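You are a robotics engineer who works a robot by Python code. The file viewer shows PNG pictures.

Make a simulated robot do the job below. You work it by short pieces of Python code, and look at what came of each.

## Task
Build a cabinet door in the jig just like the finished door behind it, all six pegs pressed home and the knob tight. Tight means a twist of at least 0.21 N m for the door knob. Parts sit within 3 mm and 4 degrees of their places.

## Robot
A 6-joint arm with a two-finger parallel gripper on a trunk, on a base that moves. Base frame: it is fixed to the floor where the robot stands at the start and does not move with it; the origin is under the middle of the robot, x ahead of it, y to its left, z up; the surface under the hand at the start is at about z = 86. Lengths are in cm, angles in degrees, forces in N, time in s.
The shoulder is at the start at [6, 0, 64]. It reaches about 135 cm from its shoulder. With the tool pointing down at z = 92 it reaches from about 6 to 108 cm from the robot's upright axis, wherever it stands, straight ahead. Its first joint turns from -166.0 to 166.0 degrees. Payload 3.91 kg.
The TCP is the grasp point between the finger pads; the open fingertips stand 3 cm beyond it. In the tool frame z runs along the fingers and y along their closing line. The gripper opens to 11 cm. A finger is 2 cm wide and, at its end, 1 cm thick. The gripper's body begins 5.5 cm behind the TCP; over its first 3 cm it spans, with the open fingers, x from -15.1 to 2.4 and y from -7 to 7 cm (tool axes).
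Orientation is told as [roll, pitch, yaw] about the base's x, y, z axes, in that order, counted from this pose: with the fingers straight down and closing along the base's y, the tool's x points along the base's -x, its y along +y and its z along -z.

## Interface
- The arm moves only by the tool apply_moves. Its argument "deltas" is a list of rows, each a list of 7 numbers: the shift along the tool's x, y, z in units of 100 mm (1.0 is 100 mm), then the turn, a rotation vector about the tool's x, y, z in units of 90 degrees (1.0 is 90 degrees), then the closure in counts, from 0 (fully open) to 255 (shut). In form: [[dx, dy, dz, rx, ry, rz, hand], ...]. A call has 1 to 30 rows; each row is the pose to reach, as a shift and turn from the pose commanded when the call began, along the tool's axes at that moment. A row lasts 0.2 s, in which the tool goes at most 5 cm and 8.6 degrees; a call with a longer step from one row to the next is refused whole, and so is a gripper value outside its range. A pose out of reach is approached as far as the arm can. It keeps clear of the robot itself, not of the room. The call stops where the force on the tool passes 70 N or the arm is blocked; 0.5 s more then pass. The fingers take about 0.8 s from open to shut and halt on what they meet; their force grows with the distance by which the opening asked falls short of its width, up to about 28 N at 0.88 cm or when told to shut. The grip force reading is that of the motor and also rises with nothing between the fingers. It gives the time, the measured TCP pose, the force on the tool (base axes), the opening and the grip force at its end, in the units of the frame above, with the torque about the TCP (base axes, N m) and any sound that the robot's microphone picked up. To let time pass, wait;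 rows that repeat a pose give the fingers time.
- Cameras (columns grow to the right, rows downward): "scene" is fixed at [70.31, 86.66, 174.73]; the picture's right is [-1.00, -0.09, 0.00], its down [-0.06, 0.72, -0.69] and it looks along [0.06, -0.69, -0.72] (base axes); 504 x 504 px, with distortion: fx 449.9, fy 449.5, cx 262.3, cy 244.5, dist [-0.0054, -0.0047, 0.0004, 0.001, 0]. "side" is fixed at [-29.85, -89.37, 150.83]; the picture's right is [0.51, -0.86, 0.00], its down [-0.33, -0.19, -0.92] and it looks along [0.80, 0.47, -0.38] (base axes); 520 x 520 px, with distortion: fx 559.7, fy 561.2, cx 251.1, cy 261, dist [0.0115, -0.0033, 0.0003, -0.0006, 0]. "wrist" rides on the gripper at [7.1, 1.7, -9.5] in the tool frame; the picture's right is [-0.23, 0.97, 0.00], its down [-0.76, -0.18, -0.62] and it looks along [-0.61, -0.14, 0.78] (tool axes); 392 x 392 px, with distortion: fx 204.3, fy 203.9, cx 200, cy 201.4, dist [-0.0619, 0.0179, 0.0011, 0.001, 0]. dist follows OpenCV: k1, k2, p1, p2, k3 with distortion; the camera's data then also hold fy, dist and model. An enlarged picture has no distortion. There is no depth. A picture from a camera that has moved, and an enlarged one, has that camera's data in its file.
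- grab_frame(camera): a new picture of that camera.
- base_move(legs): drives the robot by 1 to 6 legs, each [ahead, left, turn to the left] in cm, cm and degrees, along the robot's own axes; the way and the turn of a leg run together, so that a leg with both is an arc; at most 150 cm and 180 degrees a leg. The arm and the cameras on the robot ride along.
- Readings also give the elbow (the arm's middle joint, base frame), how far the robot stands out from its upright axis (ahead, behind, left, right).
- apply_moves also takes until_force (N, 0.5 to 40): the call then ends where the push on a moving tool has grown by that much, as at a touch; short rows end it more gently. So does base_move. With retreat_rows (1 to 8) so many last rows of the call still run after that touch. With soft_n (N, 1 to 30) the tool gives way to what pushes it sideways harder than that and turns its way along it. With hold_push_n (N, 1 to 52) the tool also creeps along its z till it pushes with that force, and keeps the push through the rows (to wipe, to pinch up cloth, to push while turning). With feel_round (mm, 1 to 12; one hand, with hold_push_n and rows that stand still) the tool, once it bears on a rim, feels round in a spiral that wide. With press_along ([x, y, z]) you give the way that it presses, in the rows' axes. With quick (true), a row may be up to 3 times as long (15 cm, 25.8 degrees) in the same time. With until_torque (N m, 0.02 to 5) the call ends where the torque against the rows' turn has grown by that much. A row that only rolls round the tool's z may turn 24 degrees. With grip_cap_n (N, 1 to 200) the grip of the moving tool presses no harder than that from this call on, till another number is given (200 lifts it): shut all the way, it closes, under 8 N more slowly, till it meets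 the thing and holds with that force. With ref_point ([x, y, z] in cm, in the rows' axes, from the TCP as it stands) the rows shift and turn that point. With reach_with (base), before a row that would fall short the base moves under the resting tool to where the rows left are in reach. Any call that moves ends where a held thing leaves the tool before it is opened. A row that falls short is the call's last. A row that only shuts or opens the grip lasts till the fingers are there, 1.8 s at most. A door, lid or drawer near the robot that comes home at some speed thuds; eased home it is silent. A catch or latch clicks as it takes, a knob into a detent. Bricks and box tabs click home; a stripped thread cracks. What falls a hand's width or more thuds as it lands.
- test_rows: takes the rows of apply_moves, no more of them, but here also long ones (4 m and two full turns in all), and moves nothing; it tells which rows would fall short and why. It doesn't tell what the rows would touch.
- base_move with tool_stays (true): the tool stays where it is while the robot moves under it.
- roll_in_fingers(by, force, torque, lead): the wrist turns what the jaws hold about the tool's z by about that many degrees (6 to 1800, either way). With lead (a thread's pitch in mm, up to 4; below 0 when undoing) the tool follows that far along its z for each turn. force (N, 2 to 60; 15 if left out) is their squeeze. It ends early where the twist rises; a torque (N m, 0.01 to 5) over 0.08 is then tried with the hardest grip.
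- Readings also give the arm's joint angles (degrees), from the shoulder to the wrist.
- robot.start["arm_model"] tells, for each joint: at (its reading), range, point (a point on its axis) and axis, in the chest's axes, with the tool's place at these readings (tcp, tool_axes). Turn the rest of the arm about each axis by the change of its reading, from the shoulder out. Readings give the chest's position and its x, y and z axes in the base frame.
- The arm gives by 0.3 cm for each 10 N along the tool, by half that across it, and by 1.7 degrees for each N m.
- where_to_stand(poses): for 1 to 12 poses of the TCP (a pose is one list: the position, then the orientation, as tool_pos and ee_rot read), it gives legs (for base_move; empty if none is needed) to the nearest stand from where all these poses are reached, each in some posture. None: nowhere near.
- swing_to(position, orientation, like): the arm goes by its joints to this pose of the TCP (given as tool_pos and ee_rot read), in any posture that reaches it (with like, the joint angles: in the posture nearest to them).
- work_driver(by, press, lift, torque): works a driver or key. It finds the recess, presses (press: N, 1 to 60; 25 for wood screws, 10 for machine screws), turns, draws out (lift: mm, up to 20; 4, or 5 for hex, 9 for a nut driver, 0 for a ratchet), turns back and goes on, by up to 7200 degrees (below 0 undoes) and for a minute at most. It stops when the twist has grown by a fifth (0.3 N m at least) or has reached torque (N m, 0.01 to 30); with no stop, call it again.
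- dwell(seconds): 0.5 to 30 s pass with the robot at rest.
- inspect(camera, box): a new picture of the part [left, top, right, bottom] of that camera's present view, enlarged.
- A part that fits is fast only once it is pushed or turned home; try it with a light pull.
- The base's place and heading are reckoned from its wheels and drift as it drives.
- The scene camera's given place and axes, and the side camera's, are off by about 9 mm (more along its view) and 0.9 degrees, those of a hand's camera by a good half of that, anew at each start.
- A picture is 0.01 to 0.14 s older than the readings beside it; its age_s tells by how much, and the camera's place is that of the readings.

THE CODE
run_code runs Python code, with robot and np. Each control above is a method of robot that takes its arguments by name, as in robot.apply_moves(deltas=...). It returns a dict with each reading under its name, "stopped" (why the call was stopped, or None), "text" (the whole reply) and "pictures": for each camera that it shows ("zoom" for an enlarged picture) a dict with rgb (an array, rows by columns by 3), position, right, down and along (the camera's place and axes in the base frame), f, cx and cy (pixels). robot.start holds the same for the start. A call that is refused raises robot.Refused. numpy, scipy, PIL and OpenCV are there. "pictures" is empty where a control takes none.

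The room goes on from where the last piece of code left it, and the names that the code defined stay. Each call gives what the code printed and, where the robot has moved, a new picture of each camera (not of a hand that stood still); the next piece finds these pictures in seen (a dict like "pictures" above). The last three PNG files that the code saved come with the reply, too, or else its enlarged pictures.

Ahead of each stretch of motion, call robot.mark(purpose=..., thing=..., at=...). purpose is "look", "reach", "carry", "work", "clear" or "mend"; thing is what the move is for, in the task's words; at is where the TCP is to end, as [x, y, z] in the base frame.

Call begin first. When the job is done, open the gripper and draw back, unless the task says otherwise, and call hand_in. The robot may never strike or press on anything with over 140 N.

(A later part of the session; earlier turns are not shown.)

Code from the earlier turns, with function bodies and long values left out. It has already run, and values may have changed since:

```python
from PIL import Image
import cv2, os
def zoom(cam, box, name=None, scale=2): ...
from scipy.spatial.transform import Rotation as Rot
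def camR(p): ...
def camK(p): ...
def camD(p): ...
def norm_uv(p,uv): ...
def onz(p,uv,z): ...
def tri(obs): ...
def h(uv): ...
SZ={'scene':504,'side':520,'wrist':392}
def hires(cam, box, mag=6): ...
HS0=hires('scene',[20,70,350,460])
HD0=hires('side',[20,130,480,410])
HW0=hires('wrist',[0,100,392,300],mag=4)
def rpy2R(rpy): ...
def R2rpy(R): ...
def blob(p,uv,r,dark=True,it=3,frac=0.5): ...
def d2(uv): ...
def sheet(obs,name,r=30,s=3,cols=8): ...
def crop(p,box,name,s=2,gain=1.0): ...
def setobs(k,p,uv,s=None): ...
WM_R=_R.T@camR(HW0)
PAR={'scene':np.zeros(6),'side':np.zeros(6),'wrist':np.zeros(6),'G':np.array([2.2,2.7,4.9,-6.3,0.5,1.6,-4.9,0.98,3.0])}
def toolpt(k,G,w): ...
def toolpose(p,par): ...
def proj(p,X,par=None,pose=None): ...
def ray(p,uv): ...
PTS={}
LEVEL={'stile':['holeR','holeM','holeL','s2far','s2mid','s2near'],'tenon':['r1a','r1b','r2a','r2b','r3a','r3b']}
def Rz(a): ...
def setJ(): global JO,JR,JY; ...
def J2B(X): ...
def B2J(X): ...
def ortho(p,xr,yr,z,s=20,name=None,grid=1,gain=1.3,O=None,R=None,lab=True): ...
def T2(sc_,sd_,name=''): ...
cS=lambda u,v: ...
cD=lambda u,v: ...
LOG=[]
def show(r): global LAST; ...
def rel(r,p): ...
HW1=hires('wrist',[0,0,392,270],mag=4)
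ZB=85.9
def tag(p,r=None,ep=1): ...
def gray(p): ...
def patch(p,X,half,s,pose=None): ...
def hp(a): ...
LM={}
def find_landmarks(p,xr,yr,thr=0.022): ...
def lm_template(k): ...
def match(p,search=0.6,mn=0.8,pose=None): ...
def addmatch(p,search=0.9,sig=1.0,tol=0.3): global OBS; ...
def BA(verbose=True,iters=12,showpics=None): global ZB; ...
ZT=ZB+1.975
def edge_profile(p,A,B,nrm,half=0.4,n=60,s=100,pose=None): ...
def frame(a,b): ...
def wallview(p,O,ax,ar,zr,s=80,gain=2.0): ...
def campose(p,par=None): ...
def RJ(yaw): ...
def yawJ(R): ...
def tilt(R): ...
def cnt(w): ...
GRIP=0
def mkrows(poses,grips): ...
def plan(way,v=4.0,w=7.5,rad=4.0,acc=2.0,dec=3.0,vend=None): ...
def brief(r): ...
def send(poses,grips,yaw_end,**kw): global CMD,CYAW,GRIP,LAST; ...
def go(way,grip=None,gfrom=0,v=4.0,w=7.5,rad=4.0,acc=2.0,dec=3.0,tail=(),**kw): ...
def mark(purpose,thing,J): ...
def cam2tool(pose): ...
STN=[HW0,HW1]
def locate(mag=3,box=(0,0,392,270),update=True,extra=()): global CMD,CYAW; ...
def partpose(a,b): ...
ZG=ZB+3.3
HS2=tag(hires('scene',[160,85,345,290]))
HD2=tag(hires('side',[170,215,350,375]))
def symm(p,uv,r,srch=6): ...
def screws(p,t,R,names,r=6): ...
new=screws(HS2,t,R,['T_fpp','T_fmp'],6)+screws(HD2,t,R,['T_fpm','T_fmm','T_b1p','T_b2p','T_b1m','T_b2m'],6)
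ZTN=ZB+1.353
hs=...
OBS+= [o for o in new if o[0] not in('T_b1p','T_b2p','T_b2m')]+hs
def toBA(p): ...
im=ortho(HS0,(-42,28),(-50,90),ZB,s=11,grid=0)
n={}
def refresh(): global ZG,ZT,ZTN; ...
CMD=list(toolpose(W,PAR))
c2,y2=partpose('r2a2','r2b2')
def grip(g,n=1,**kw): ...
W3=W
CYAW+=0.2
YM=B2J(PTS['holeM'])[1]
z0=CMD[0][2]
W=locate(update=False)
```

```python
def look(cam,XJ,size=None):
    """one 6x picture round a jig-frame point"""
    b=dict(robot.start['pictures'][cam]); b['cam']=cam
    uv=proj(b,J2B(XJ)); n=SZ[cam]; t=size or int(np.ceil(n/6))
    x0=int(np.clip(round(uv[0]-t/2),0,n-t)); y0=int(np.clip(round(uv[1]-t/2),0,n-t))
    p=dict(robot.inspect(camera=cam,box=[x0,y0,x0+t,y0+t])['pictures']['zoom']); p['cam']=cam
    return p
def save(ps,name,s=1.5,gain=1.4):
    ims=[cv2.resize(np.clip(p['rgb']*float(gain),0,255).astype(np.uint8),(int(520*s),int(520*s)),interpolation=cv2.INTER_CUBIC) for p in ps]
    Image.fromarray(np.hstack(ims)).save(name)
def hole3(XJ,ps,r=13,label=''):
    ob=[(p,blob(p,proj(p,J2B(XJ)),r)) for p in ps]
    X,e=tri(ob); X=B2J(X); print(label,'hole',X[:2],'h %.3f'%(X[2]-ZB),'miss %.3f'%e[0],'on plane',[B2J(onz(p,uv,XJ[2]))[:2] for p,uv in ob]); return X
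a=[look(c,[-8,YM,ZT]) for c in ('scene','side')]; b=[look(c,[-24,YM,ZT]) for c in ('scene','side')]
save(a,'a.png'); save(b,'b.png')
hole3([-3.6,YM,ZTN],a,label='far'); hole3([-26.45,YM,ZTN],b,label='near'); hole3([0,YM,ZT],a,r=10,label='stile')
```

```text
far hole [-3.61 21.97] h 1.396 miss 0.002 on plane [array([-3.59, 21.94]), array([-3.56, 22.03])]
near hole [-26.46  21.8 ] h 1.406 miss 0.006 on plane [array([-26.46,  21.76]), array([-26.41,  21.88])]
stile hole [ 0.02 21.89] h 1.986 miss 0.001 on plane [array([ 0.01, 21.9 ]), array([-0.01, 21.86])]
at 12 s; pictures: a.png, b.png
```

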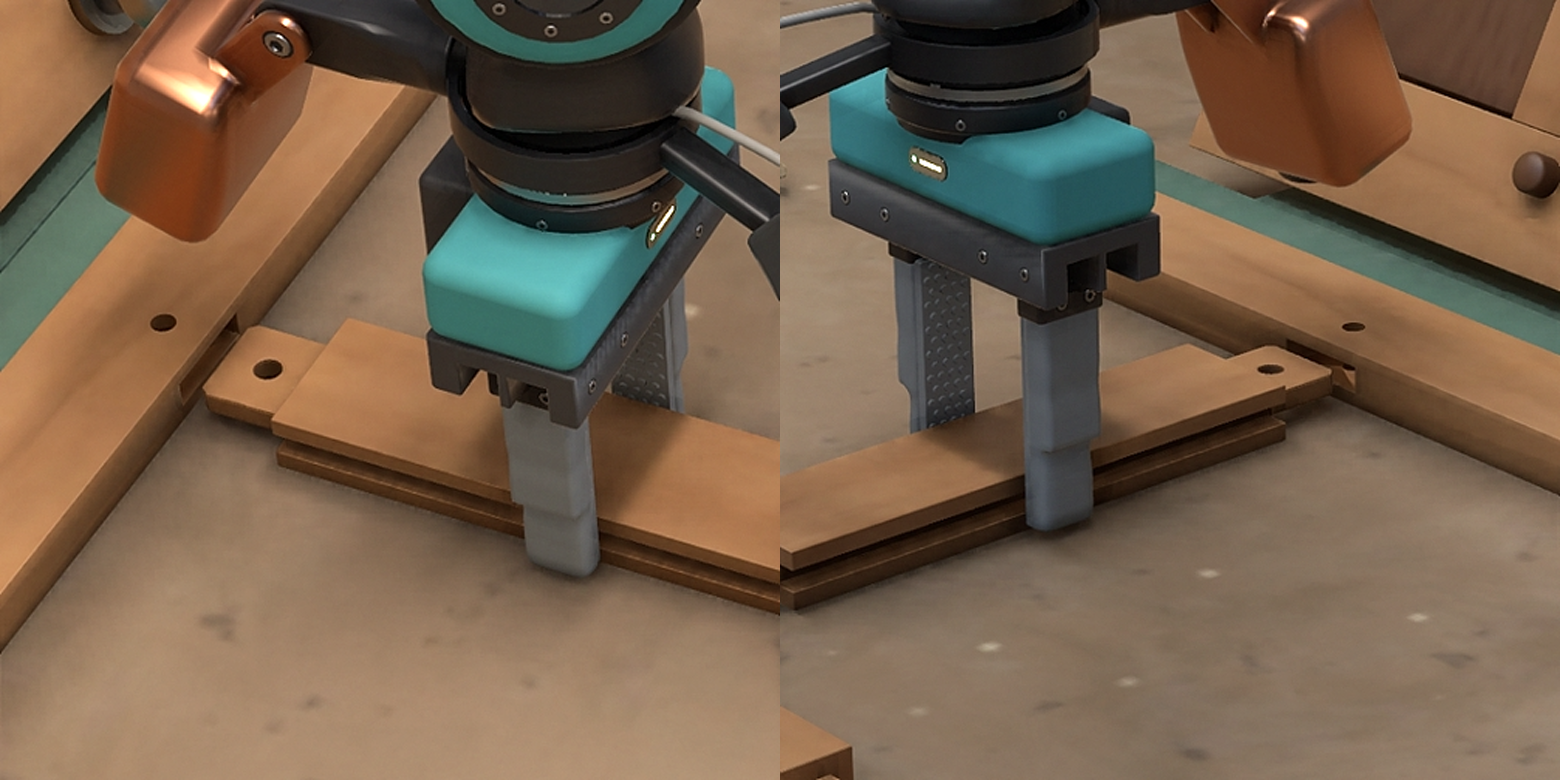

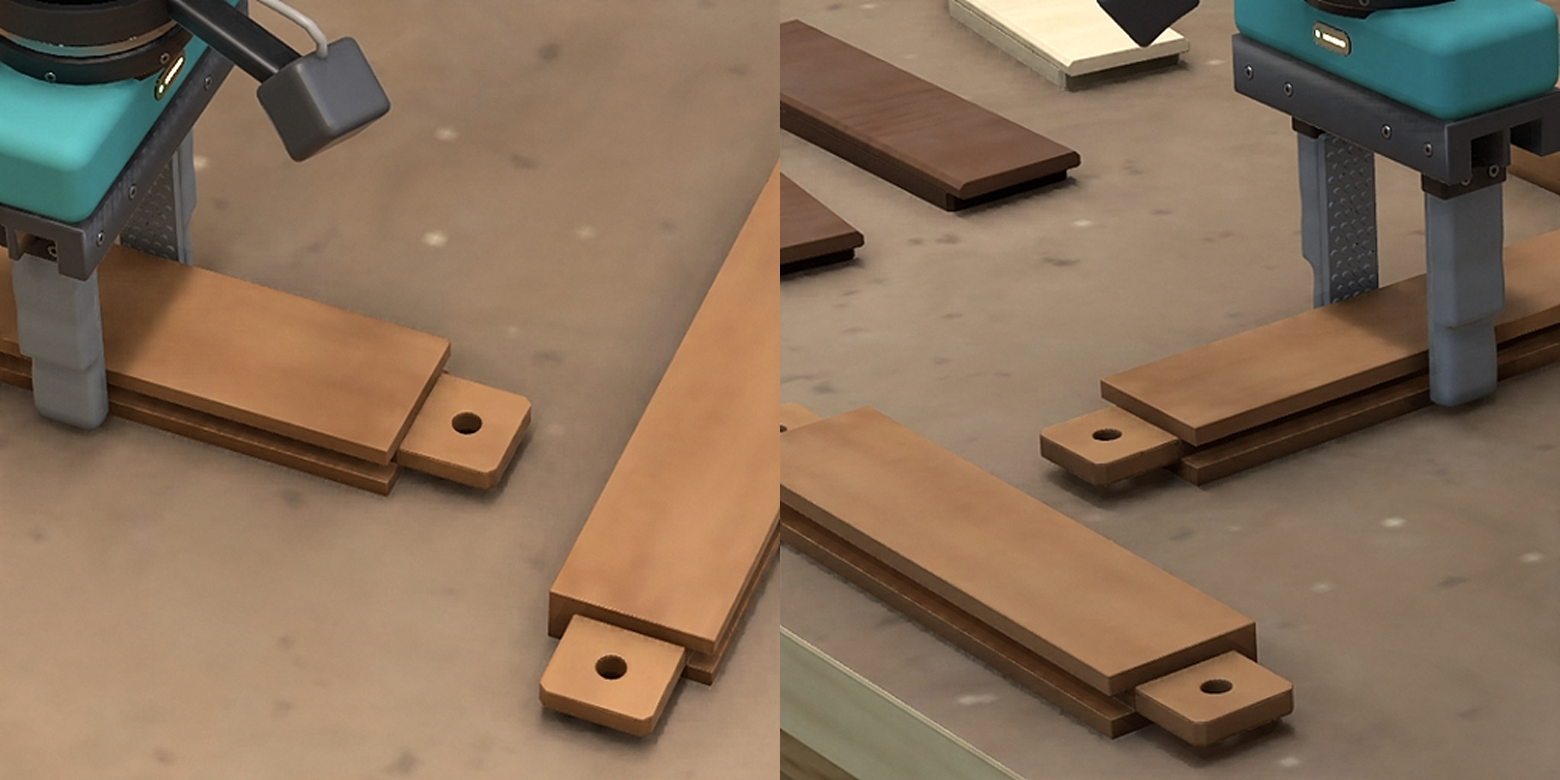

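```python
W4=W
cj=B2J(CMD[0])
mark('work','middle rail',[-11.4,YM,cj[2]])
r=go([([cj[0]+0.7,cj[1],cj[2]-0.03],-0.43),([-11.1,cj[1],cj[2]-0.03],-0.43)],v=0.45,rad=0.2,acc=1,dec=2,until_force=12)
a=[look(c,[-4,YM,ZT]) for c in ('scene','side')]; b=[look(c,[-22,YM,ZT]) for c in ('scene','side')]
save(a,'a.png')
hole3([-22.86,YM,ZTN],b,label='near'); hole3([0,YM,ZT],a,r=10,label='stile')
```

```text
t14.8 J [-11.37  21.99  89.17] yaw -0.4 rp [-0.2, 0.4] F(J) [-3.48 -0.93 -0.7 ] M(J) [ 0.01 -0.12  0.03] w 4.97 gf 28.0 q [-8.6, 3.7, 0.0, 104.7, -0.1, 71.8, 25.3] STOP: stopped in row 11: the force on the tool changed by as much as was asked; the commanded pose now lies on the row's line, as far along as the tool got
   > joints allow a turn about the tool's z of: [140.0, -190.0]
   > stopped in row 11: the force on the tool changed by as much as was asked; the commanded pose now lies on the row's line, as far along as the tool got
near hole [-22.81  21.77] h 1.391 miss 0.005 on plane [array([-22.79,  21.75]), array([-22.78,  21.82])]
stile hole [ 0.05 21.81] h 1.990 miss 0.000 on plane [array([ 0.05, 21.82]), array([ 0.03, 21.8 ])]
at 15 s; pictures: scene, wrist, side, a.png
```

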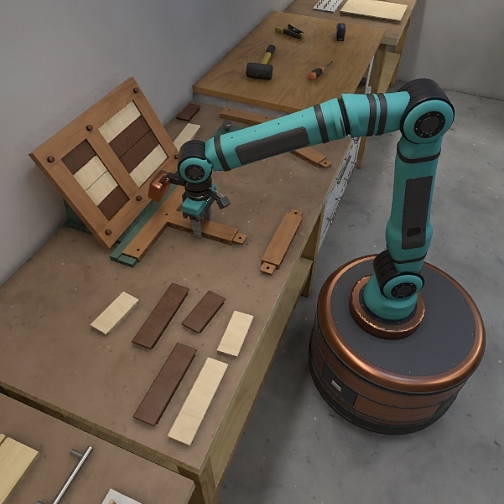

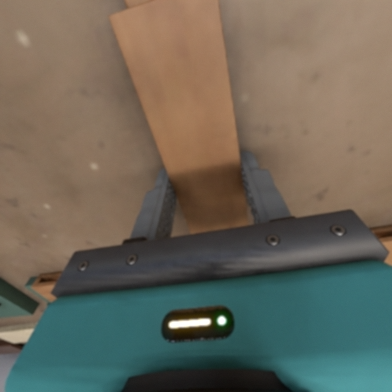

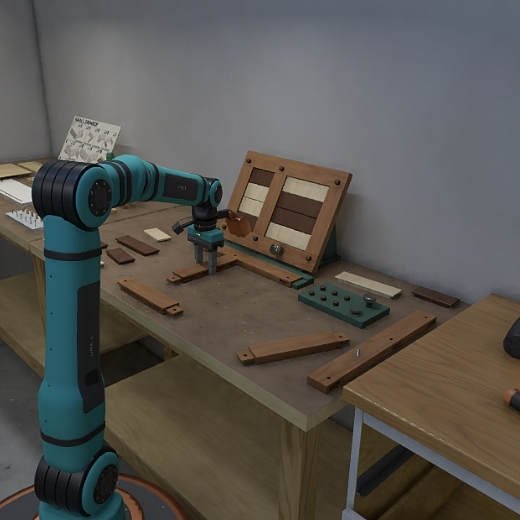

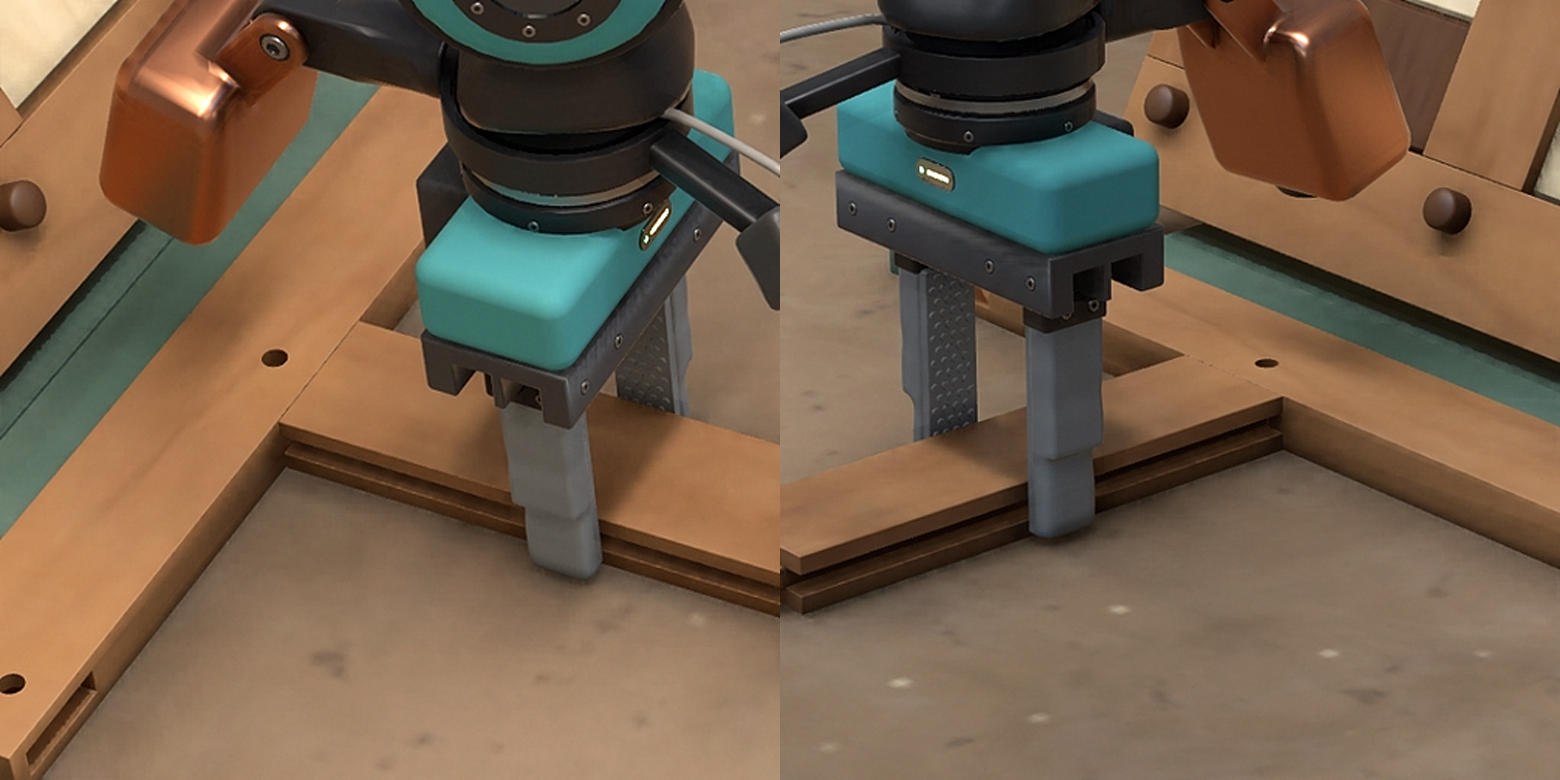

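```python
import re
def send(poses,grips,yaw_end,**kw):
    global CMD,CYAW,GRIP,LAST
    start=(CMD[0].copy(),CMD[1].copy())
    r=robot.apply_moves(deltas=mkrows(poses,grips),**kw); LAST=r; LOG.append({k:v for k,v in r.items() if k!='pictures'})
    brief(r); GRIP=grips[-1]
    if r['stopped'] and "row's line" in r['stopped']:
        i=int(re.search(r'row (\d+)',r['stopped']).group(1)); L=[start]+list(poses[:i]); x=np.array(r['tool_pos']); best=None
        for (a,Ra),(b,Rb) in list(zip(L[:-1],L[1:]))[-4:]:
            s=np.clip((x-a)@(b-a)/max((b-a)@(b-a),1e-9),0,1); q=a+s*(b-a); d=np.linalg.norm(q-x)
            if best is None or d<best[0]: best=(d,q,Rb)
        CMD=[best[1],best[2]]; y=yawJ(CMD[1]); CYAW=y+360*round((yaw_end-y)/360); GRIP=grips[i-1]
    elif r['stopped'] or 'hold_push_n' in kw or 'soft_n' in kw:
        CMD=[np.array(r['tool_pos'],float),rpy2R(r['ee_rot'])]
        y=yawJ(CMD[1]); CYAW=y+360*round((yaw_end-y)/360)
    else: CMD=list(poses[-1]); CYAW=yaw_end
    return r
def brief(r):
    print('t%.1f'%r['clock'],'J',B2J(r['tool_pos']),'yaw %.1f'%yawJ(rpy2R(r['ee_rot'])),'rp',r['ee_rot'][:2],'F(J)',JR.T@np.array(r['contact_force']),'M(J)',JR.T@np.array(r['moment']),'w',r['width'],'gf',r['grip_force'],'q',r['joint angles'])
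    known=('clock','tool_pos','ee_rot','contact_force','moment','width','grip_force','joint angles','elbow','robot x','stands out','chest','joints allow')
    for l in r['text'].split('\n'):
        if not l.startswith(known): print('   >',l)
def go(way,grip=None,gfrom=0,v=4.0,w=7.5,rad=4.0,acc=2.0,dec=3.0,tail=(),head=(),**kw):
    poses,W_=plan(way,v,w,rad,acc,dec)
    g0=head[-1] if len(head) else GRIP
    g=[g0 if (grip is None or i<gfrom) else grip for i in range(len(poses))]
    poses=[tuple(CMD)]*len(head)+poses; g=list(head)+g
    for gg in tail: poses.append(poses[-1]); g.append(gg)
    assert len(poses)<=30,len(poses)
    return send(poses,g,way[-1][1],**kw)
def blend(p,fp=0.7,fr=0.5):
    """move the believed commanded pose toward the measured one"""
    global CMD,CYAW
    t,R=p['true']; E=Rot.from_matrix(R@CMD[1].T).as_rotvec()
    CMD=[CMD[0]+fp*(t-CMD[0]),Rot.from_rotvec(fr*E).as_matrix()@CMD[1]]; y=yawJ(CMD[1]); CYAW=y+360*round((CYAW-y)/360)
CMD=[J2B([-11.36,cj[1],cj[2]-0.05]),RJ(-0.43)]; CYAW=-0.43
c3,y3=partpose('r3a','r3b'); print(c3,y3)
mark('clear','middle rail',[-11.4,YM,ZG+5])
r=grip(cnt(7.2))
mark('reach','right rail',[*c3,ZG])
r=go([([-11.4,YM,ZG+7],-0.4),([c3[0],c3[1],ZG+8],y3),([*c3,ZG+4.5],y3)],v=4.5,rad=4.0)
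W=locate(update=False)
Image.fromarray(W['rgb']).save('a.png')
```

```text
[-24.42 -25.34] -22.333062209477184
t16.0 J [-11.36  21.94  89.13] yaw -0.4 rp [-0.2, 0.4] F(J) [-0.6  -0.08  0.  ] M(J) [ 0.   -0.01  0.  ] w 7.12 gf 0.0 q [-8.5, 3.7, 0.0, 104.7, -0.1, 71.8, 25.3]
   > mean force: [-0.69, 0.04, 0.08]
t20.0 J [-24.58 -25.32  93.72] yaw -22.2 rp [-0.4, -0.1] F(J) [-0.01 -0.32 -0.9 ] M(J) [-0.02  0.    0.  ] w 7.12 gf 0.0 q [42.5, -10.6, 0.0, 114.6, -0.2, 75.7, -3.9]
loc 5: n=13/13 med 1.01 TCP [-24.46 -25.32  93.72] yaw -22.17 tilt [ 0.02 -0.41] | true-cmd [-0.04  0.02 -0.02] [-0.41 -0.02  0.17] | true-read [0.12 0.   0.  ] [ 0.   -0.08  0.05] sd 0.186
at 20 s; pictures: scene, wrist, side, a.png
```

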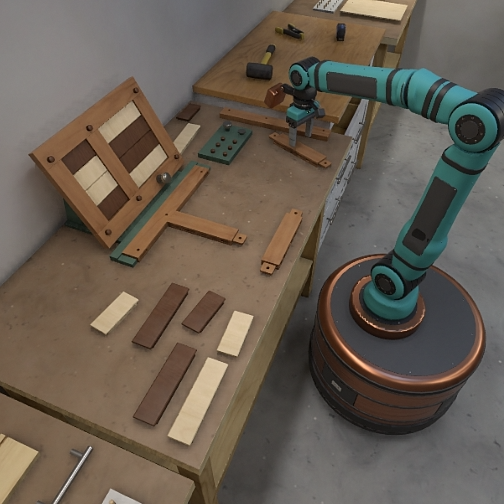

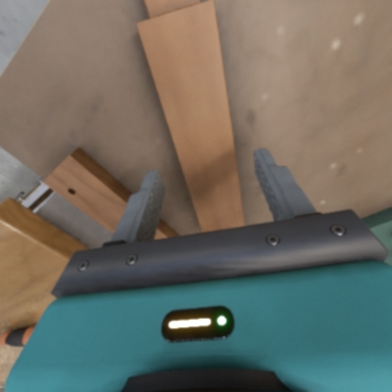

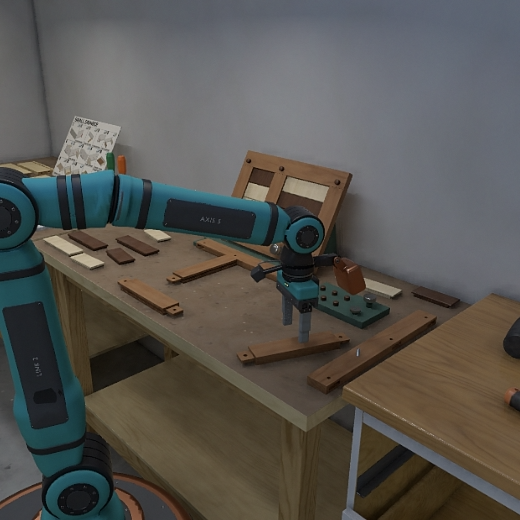

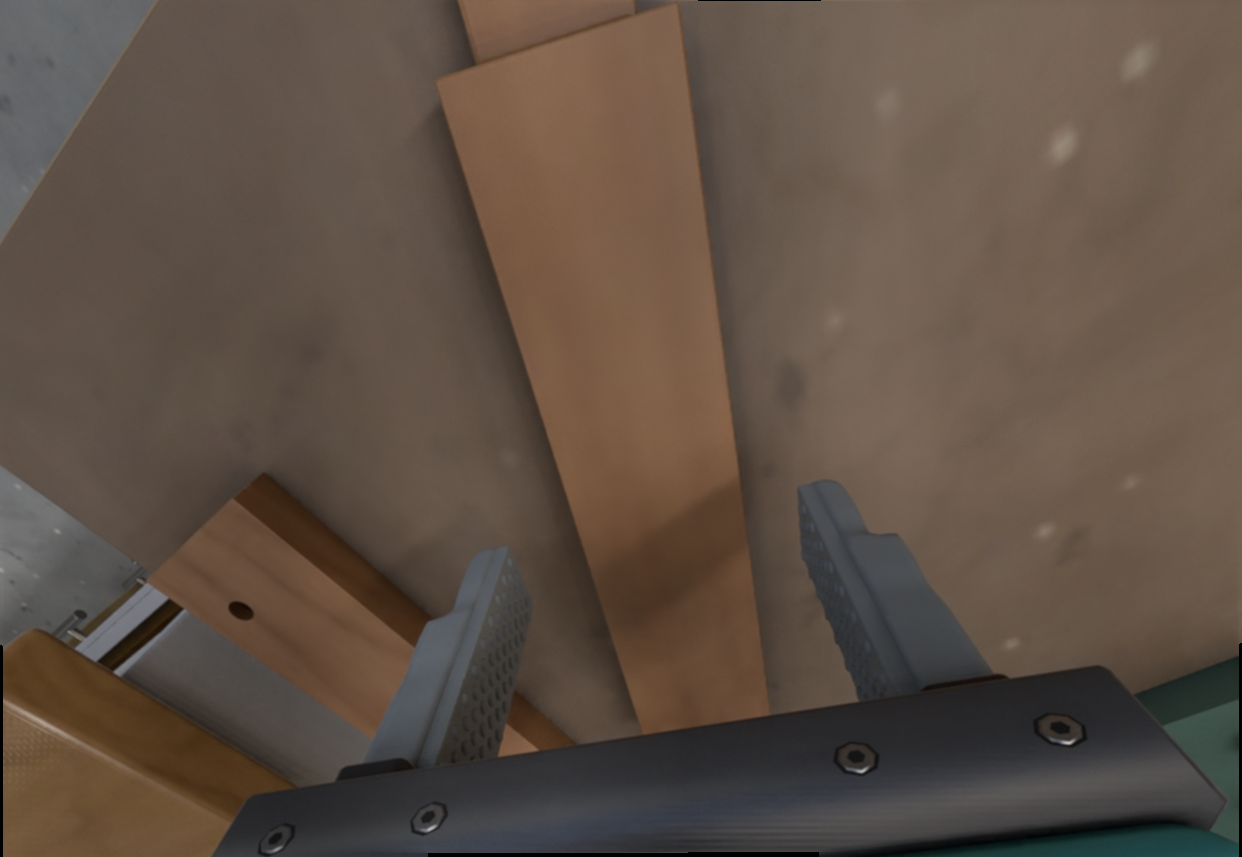

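```python
W5=W
OBS.append(('s2near',W5,blob(W5,(240,610),17),1.0))
for p in (W3,W4,W5):
    for k,uv,c,off in p['m']: OBS.append((k,p,uv,1.3))
    toBA(p)
BA()
refresh()
for p in STN:
    t,R=toolpose(p,PAR); 
    print(p['id'],R.T@(np.array(p['position'])-t),np.degrees(Rot.from_matrix(WM_R.T@R.T@camR(p)).as_rotvec())@WM_R.T, '| read',rel({'tool_pos':p['read'][0],'ee_rot':R2rpy(p['read'][1])},p)[0])
for k in PTS:
    if k not in LM: print(k,B2J(PTS[k]))
```

```text
scene 0 243 med 0.20 
side 0 253 med 0.21 
wrist 0 100 med 0.33 T_tmp(-4.5,1.3)
wrist 1 103 med 0.27 
scene 2 155 med 0.20 
side 2 130 med 0.22 
wrist 2 29 med 0.32 
wrist 5 14 med 0.59 
wrist 3 16 med 0.42 
wrist 4 23 med 0.15 
scene [ 0.39 -0.16 -1.08  0.11  0.99 -0.76] +- [0.16 0.09 0.25 0.02 0.06 0.06]
side [-0.78  0.1  -0.29  0.09  0.19 -0.47] +- [0.19 0.07 0.26 0.01 0.08 0.03]
wrist [ 0.65 -0.37 -1.38 -0.02 -0.11 -0.46] +- [0.03 0.01 0.07 0.07 0.07 0.07]
G [ 2.31  2.51  4.58 -6.29  0.56  1.63 -4.75  0.96  3.01] +- [0.03 0.01 0.01 0.06 0.01 0.04 0.06 0.03 0.05]
ep0 [-0.19  0.02 -0.32] +- [0.1  0.1  0.16]
dp0 [-0.    0.   -0.01  0.03  0.04 -0.01] +- [0.08 0.08 0.04 0.05 0.07 0.15]
dp1 [-0.08  0.02 -0.05 -0.06  0.06 -0.07] +- [0.04 0.04 0.04 0.06 0.08 0.07]
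zb [85.93] +- [0.07]
dp2 [ 0.07  0.04  0.09 -0.01 -0.01 -0.12] +- [0.04 0.04 0.04 0.06 0.07 0.07]
dp3 [ 0.01 -0.01  0.07  0.01 -0.01  0.04] +- [0.04 0.04 0.04 0.09 0.11 0.08]
dp4 [-0.05 -0.04 -0.1  -0.   -0.01 -0.  ] +- [0.05 0.06 0.04 0.08 0.11 0.08]
dp5 [ 0.06 -0.02 -0.02  0.02 -0.04  0.01] +- [0.05 0.06 0.04 0.11 0.1  0.08]
stile 1.9962238297294306
tenon 1.3638886389178566
J [ 97.05 -26.51   0.  ] -16.675968935703395
Traceback (most recent call last):
  File "code30", line 11, in <module>
    print(p['id'],R.T@(np.array(p['position'])-t),np.degrees(Rot.from_matrix(WM_R.T@R.T@camR(p)).as_rotvec())@WM_R.T, '| read',rel({'tool_pos':p['read'][0],'ee_rot':R2rpy(p['read'][1])},p)[0])
                                                                                                                                               ~^^^^^^^^
KeyError: 'read'
at 20 s; pictures: none, as the robot has not moved
```

```python
for p in STN:
    t,R=toolpose(p,PAR); 
    print(p['id'],R.T@(np.array(p['position'])-t),np.degrees(Rot.from_matrix(WM_R.T@R.T@camR(p)).as_rotvec())@WM_R.T)
for k in PTS:
    if k not in LM: print(k,B2J(PTS[k]))
def fitrect(p,c,yaw,L,Wd,z,sides='lrfb',span=None,half=0.3,verbose=True):
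    """edges of a rectangle (long axis = its x) in the jig frame; returns offsets of its edges"""
    Q=Rz(yaw); out={}
    def B(x,y): return J2B(np.array([c[0],c[1],z])+Q@[x,y,0])
    a,b=span or (-L/2+0.3,L/2-0.3); m=(a+b)/2
    for s in sides:
        if s in 'lr':
            sg=1 if s=='l' else -1; n=JR@Q@[0,1,0]
            out[s]=[edge_profile(p,B(a,sg*Wd/2),B(m,sg*Wd/2),n,half)[0],edge_profile(p,B(m,sg*Wd/2),B(b,sg*Wd/2),n,half)[0]]
        else:
            sg=1 if s=='f' else -1; n=JR@Q@[1,0,0]
            out[s]=[edge_profile(p,B(sg*L/2,-Wd/2+0.4),B(sg*L/2,0),n,half)[0],edge_profile(p,B(sg*L/2,0),B(sg*L/2,Wd/2-0.4),n,half)[0]]
    if verbose: print({k:np.round(v,3).tolist() for k,v in out.items()})
    return out
c3,y3=partpose('r3a','r3b'); print(c3,y3)
fitrect(W5,c3,y3,19.92,4.98,ZT,'lrb',span=(-9,6))
a=[look(c,[0,0,ZT]) for c in ('scene',)]; print(B2J(onz(a[0],blob(a[0],proj(a[0],J2B([0,0,ZT])),10),ZT)))
a=[look(c,[0,36.9,ZT]) for c in ('scene','side')]; hole3([0,36.9,ZT],a,r=10)
a=[look(c,[0,21.9,ZT]) for c in ('scene','side')]; hole3([0,21.9,ZT],a,r=10)
a=[look(c,[-22.9,21.9,ZT]) for c in ('scene','side')]; hole3([-22.9,21.9,ZTN],a,r=13)
```

```text
0 [ 7.    1.61 -9.37] [ 0.03 -0.04 -0.33]
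1 [ 7.13  1.73 -9.46] [ 0.11 -0.1  -0.28]
2 [ 7.12  1.56 -9.34] [ 0.12 -0.13 -0.24]
3 [ 7.2   1.66 -9.31] [ 0.03 -0.04 -0.25]
4 [ 7.28  1.83 -9.39] [-0.04 -0.15 -0.28]
5 [ 7.1   1.45 -9.46] [-0.08  0.   -0.2 ]
holeL [-0.   36.89 87.92]
holeM [ 0.01 21.93 87.92]
holeR [ 0.    0.   87.92]
r1a [-33.8    6.11  87.29]
r1b [-33.84  29.02  87.29]
r2a [-10.49 -10.35  87.29]
r2b [-33.33  -8.7   87.29]
r3a [-13.87 -29.74  87.29]
r3b [-35.05 -21.04  87.29]
s2far [  7.73 -38.32  87.93]
s2mid [ -7.21 -38.57  87.92]
s2near [-29.14 -38.93  87.93]
r2b2 [-33.61  -3.16  87.29]
r2a2 [-10.71  -2.95  87.29]
[-24.46 -25.39] -22.32719595348467
{'l': [-0.029, -0.012], 'r': [0.022, 0.013], 'b': [0.027, 0.033]}
[ 0.06 -0.08 87.93]
 hole [ 0.04 36.81] h 1.988 miss 0.010 on plane [array([ 0.02, 36.82]), array([ 0.04, 36.79])]
 hole [ 0.05 21.85] h 1.991 miss 0.004 on plane [array([ 0.05, 21.86]), array([ 0.03, 21.83])]
 hole [-22.85  21.81] h 1.355 miss 0.006 on plane [array([-22.86,  21.82]), array([-22.86,  21.79])]
at 20 s; pictures: 217_zoom.png, 218_zoom.png, 219_zoom.png
```

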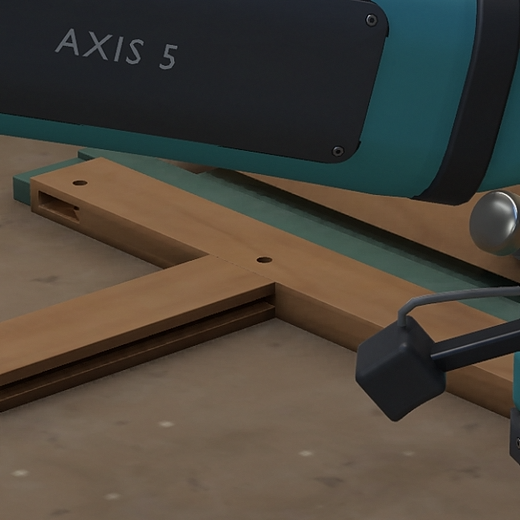

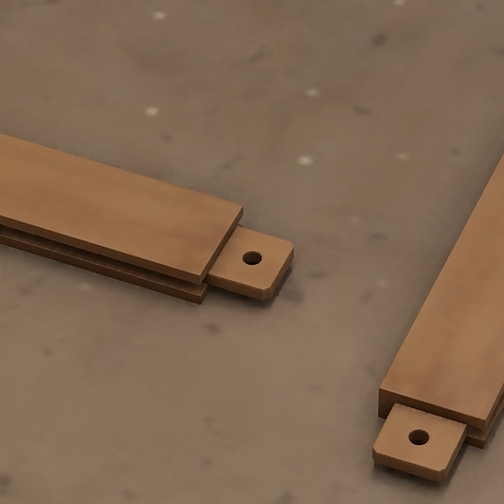

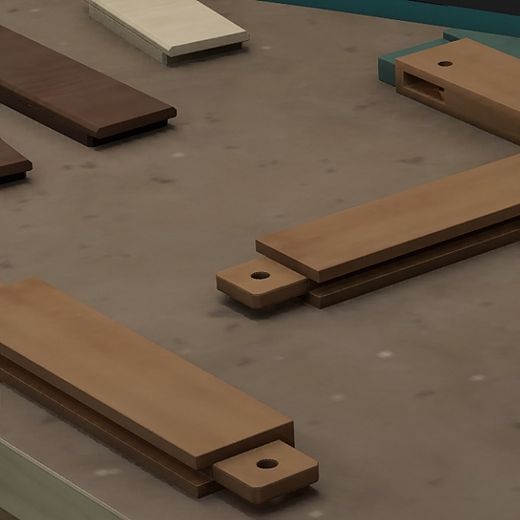

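```python
W5['true']=toolpose(W5,PAR); blend(W5,0.8,0.2); print(B2J(CMD[0]),CYAW,tilt(CMD[1]))
mark('reach','right rail',[*c3,ZG])
r=go([([*c3,ZG],y3)],v=2.0,acc=1.5,dec=2,tail=[255])
mark('carry','right rail',[-15.0,-0.08,ZG+0.08])
r=go([([*c3,ZG+4.5],y3),([-17.5,-3,ZG+4.5],-1),([-15.2,-0.08,ZG+2.5],0),([-15.0,-0.08,ZG+0.08],0)],v=3.5,rad=3.0,tail=[255,255])
W=locate(update=False)
a=[look(c,[-6,0,ZT]) for c in ('scene','side')]; b=[look(c,[-24,0,ZT]) for c in ('scene','side')]
save(a,'a.png'); save(b,'b.png')
hole3([-3.55,-0.08,ZTN],a,label='far'); hole3([-26.45,-0.08,ZTN],b,label='near');
```

```text
[-24.47 -25.37  93.71] -22.217328006510826 [-0.01 -0.08]
t22.1 J [-24.48 -25.44  89.24] yaw -22.5 rp [-0.2, 0.1] F(J) [ 0.27 -0.55  0.6 ] M(J) [ 0.02 -0.04  0.03] w 4.98 gf 27.7 q [42.5, -9.6, 0.0, 118.6, -0.2, 71.0, -3.4]
t25.2 J [-14.9    0.01  89.3 ] yaw -0.0 rp [-0.2, 0.1] F(J) [ 0.18 -0.26 -1.9 ] M(J) [0.02 0.02 0.02] w 4.98 gf 28.0 q [11.9, -5.0, 0.0, 114.1, -0.1, 70.8, 4.7]
   > mean force: [0.59, -0.27, -1.6]
loc 6: n=16/18 med 0.47 TCP [-14.95  -0.08  89.33] yaw -0.02 tilt [ 0.03 -0.01] | true-cmd [ 0.05 -0.    0.02] [-0.01 -0.03 -0.02] | true-read [-0.05 -0.1   0.03] [ 0.19 -0.13  0.  ] sd 0.087
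far hole [-3.51 -0.06] h 1.499 miss 0.002 on plane [array([-3.42, -0.21]), array([-3.3 ,  0.14])]
near hole [-26.41  -0.09] h 1.460 miss 0.002 on plane [array([-26.37,  -0.2 ]), array([-26.29,   0.05])]
at 25 s; pictures: scene, wrist, side, a.png, b.png
```

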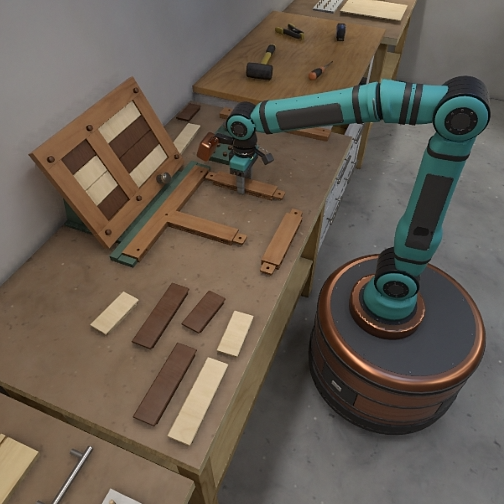

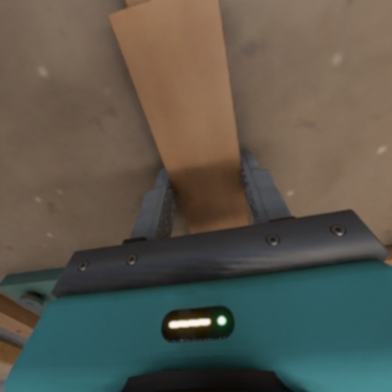

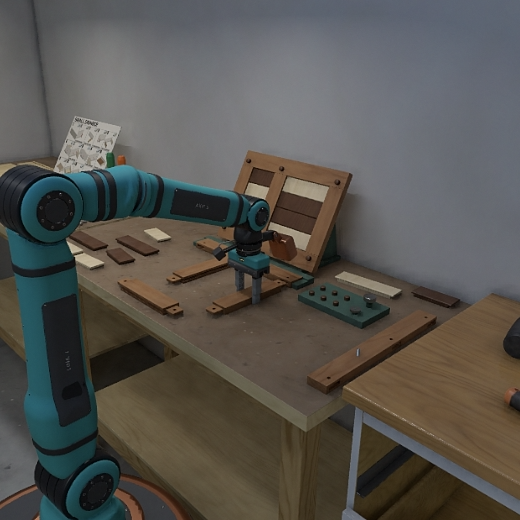

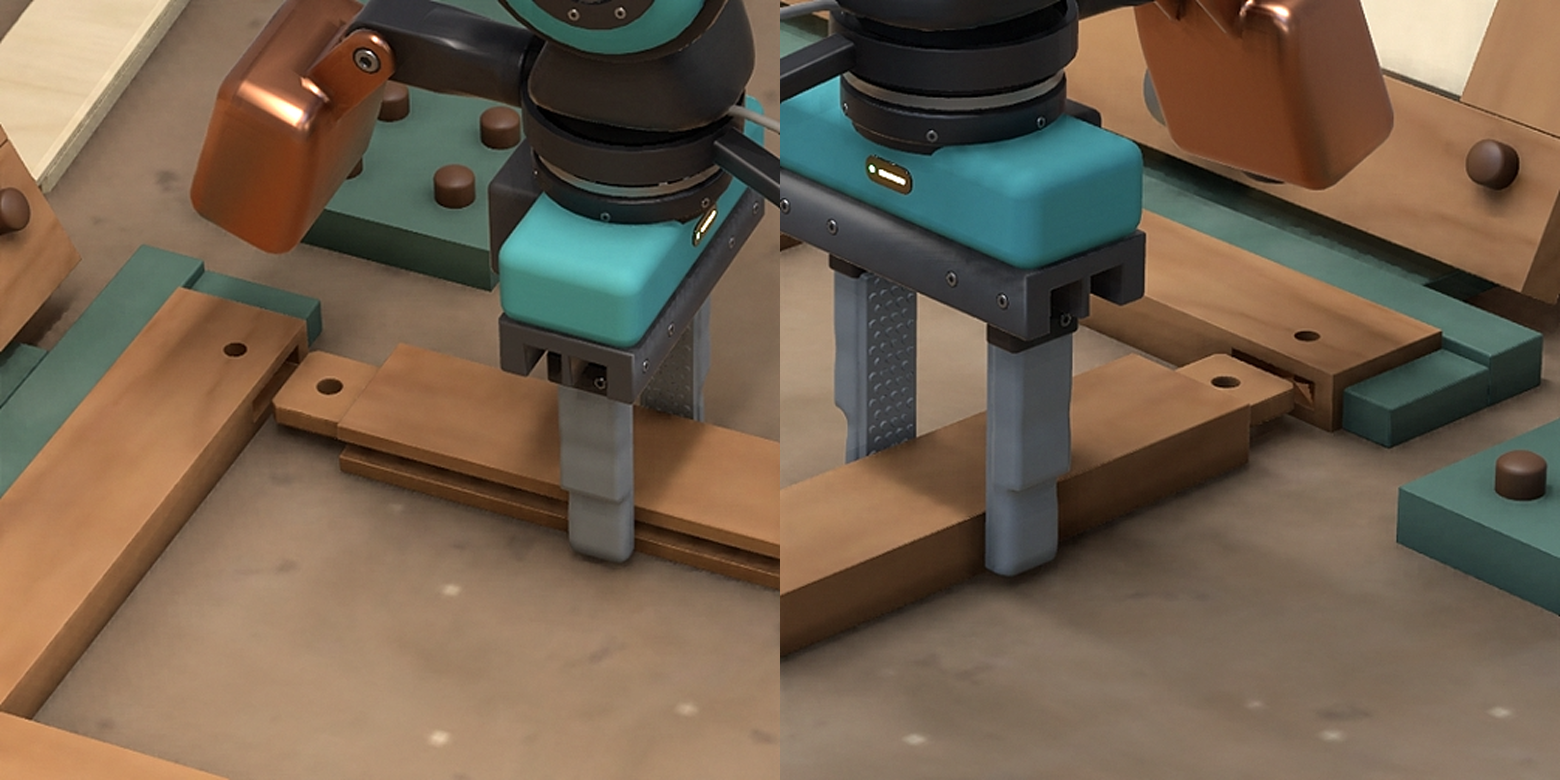

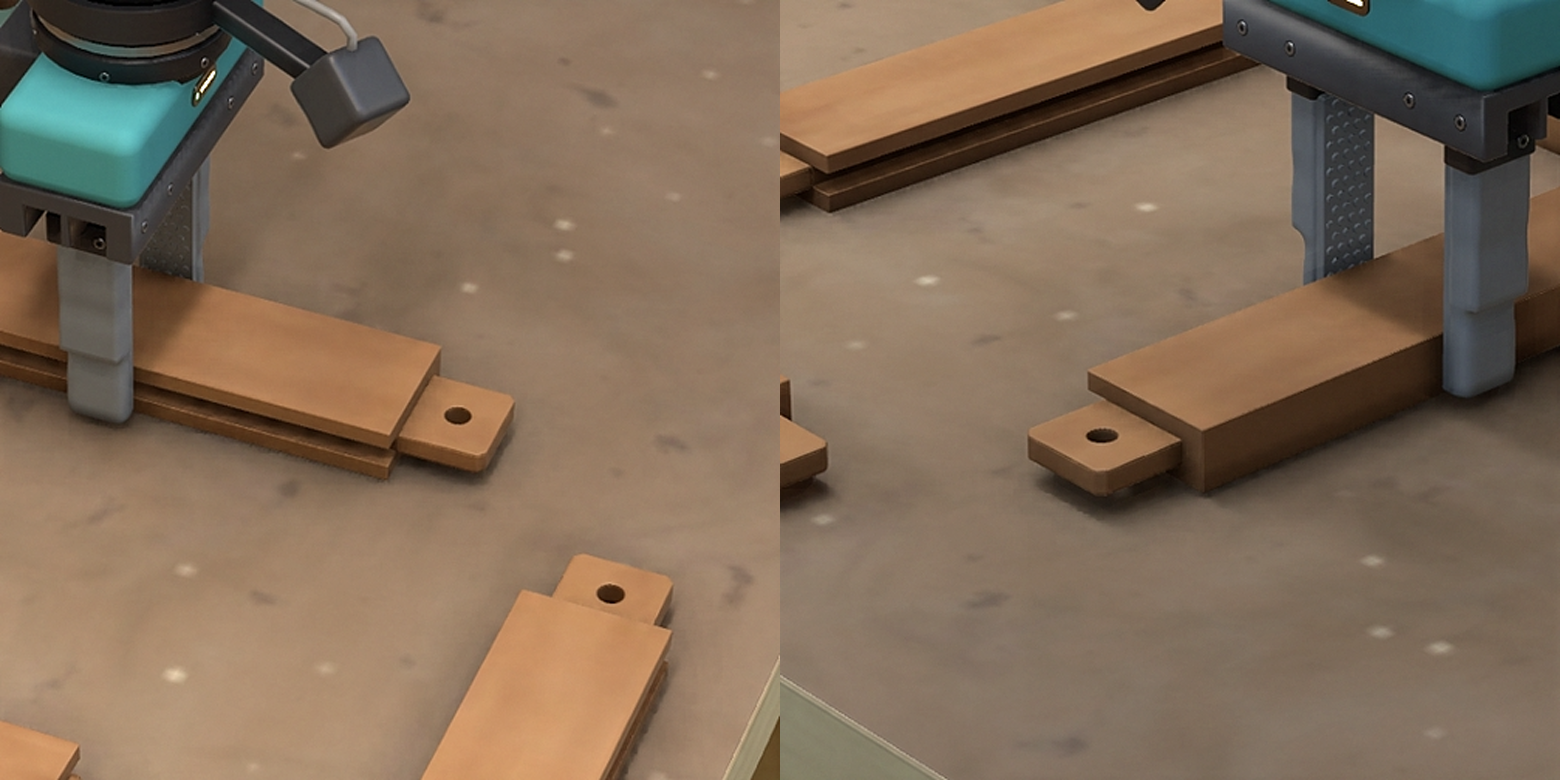

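```python
W6=W
cj=B2J(CMD[0])
mark('work','right rail',[-11.4,-0.08,cj[2]-0.12])
r=go([([cj[0]+0.3,cj[1],cj[2]-0.125],0),([-11.1,cj[1],cj[2]-0.125],0)],v=0.45,rad=0.1,acc=1.5,dec=2,until_force=12)
a=[look(c,[-4,0,ZT]) for c in ('scene','side')]; b=[look(c,[-22,0,ZT]) for c in ('scene','side')]
save(a,'a.png')
hole3([-22.86,-0.08,ZTN],b,label='near'); hole3([0,-0.08,ZT],a,r=10,label='stile'); print(B2J(CMD[0]))
```

```text
t27.7 J [-11.17  -0.03  89.15] yaw -0.0 rp [0.0, 0.3] F(J) [-11.49  -1.36  -1.7 ] M(J) [-0.04  0.18 -0.06] w 4.98 gf 28.4 q [12.2, -1.4, 0.0, 110.5, -0.1, 71.1, 4.5]
near hole [-22.85  -0.11] h 1.428 miss 0.002 on plane [array([-22.83,  -0.18]), array([-22.77,  -0.02])]
stile hole [ 0.05 -0.07] h 1.999 miss 0.004 on plane [array([ 0.06, -0.08]), array([ 0.04, -0.08])]
[-11.1   -0.08  89.18]
at 28 s; pictures: scene, wrist, side, a.png
```

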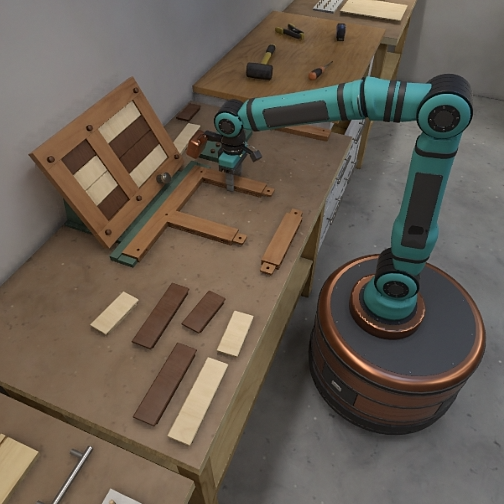

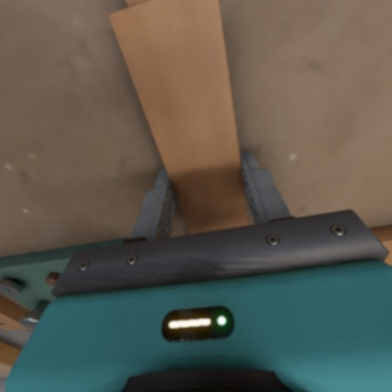

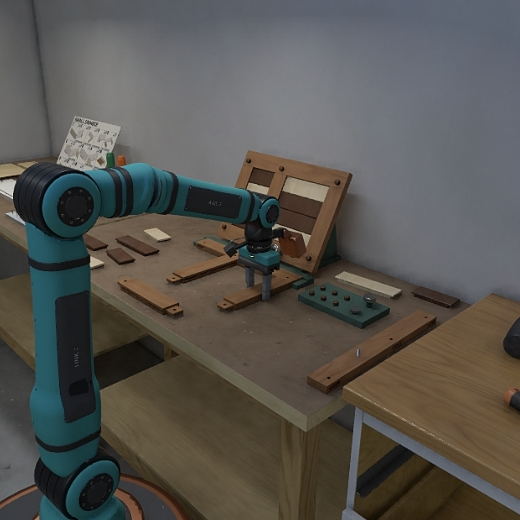

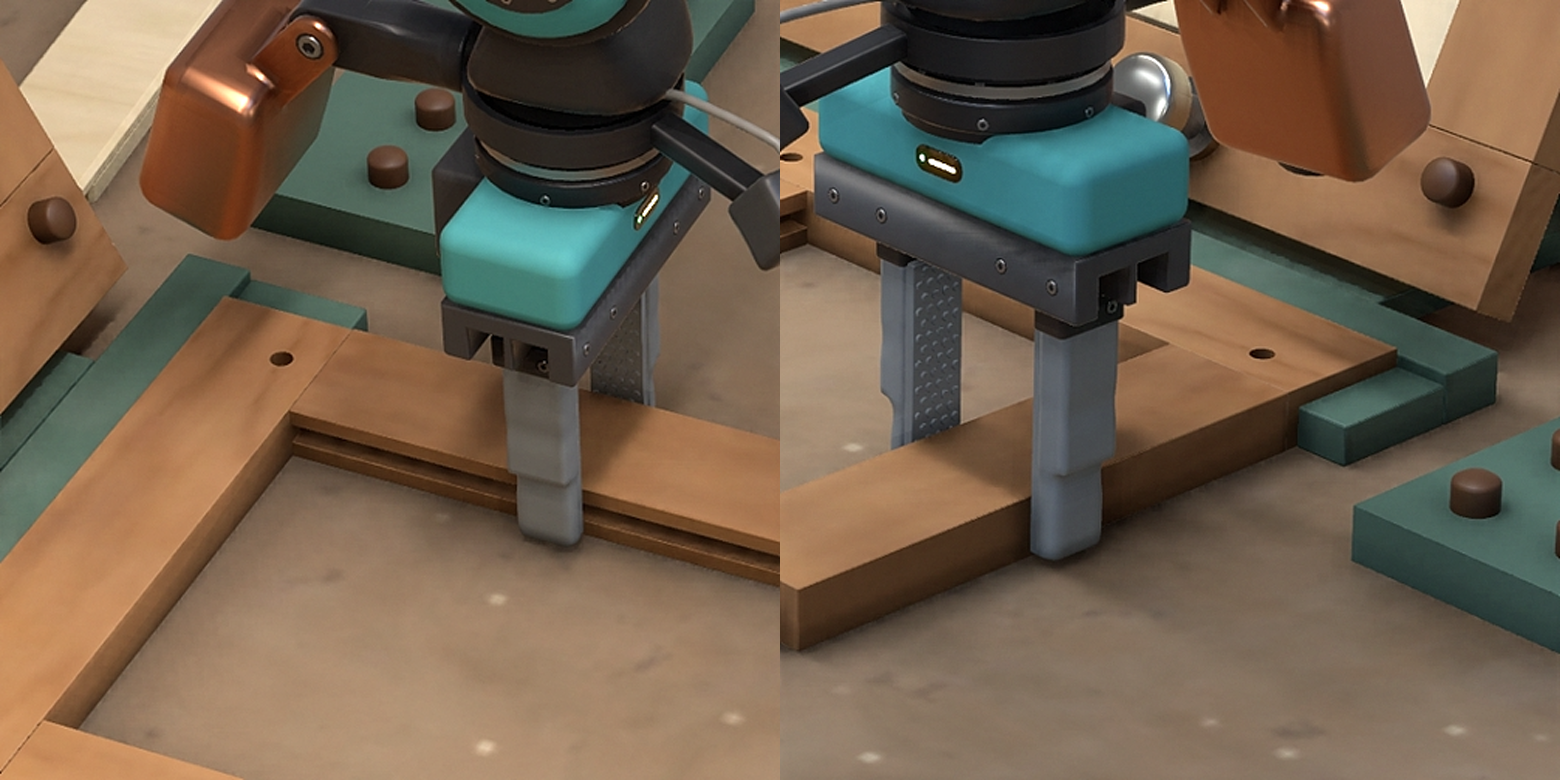

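```python
c1,y1=partpose('r1a','r1b'); print(c1,y1)
mark('clear','right rail',[-11.1,-0.08,ZG+5])
r=grip(cnt(7.2))
mark('reach','left rail',[*c1,ZG])
r=go([([-11.2,-0.08,ZG+6.5],0),([c1[0],c1[1],ZG+8],y1),([*c1,ZG+4.5],y1)],v=4.5,w=8.2,rad=4.0)
W=locate(update=False); W7=W
Image.fromarray(W['rgb']).save('a.png')
fitrect(W,c1,y1,19.92,4.98,ZT,'lrb',span=(-9,6))
```

```text
[-33.82  17.56] -89.89070592698991
t29.1 J [-11.18  -0.05  89.15] yaw 0.1 rp [0.1, 0.2] F(J) [ 0.45 -0.8   1.1 ] M(J) [ 0.02  0.01 -0.01] w 7.16 gf 0.0 q [12.2, -1.6, 0.0, 110.6, 0.0, 71.0, 4.3]
   > mean force: [-0.79, 0.17, -0.18]
t32.8 J [-33.63  17.56  93.65] yaw -90.0 rp [0.0, 0.2] F(J) [-0.02 -1.68 -0.3 ] M(J) [-0.02  0.02  0.01] w 7.16 gf 0.0 q [-16.2, -18.2, 0.0, 120.9, 0.2, 77.1, 122.7]
loc 7: n=11/13 med 0.53 TCP [-33.55  17.55  93.85] yaw -90.09 tilt [-0.35  0.3 ] | true-cmd [ 0.27 -0.01  0.12] [ 0.3   0.35 -0.2 ] | true-read [ 0.08 -0.01  0.2 ] [ 0.1   0.35 -0.06] sd 0.226
{'l': [-0.077, -0.061], 'r': [-0.057, -0.071], 'b': [-0.025, -0.03]}
at 33 s; pictures: scene, wrist, side, a.png
```

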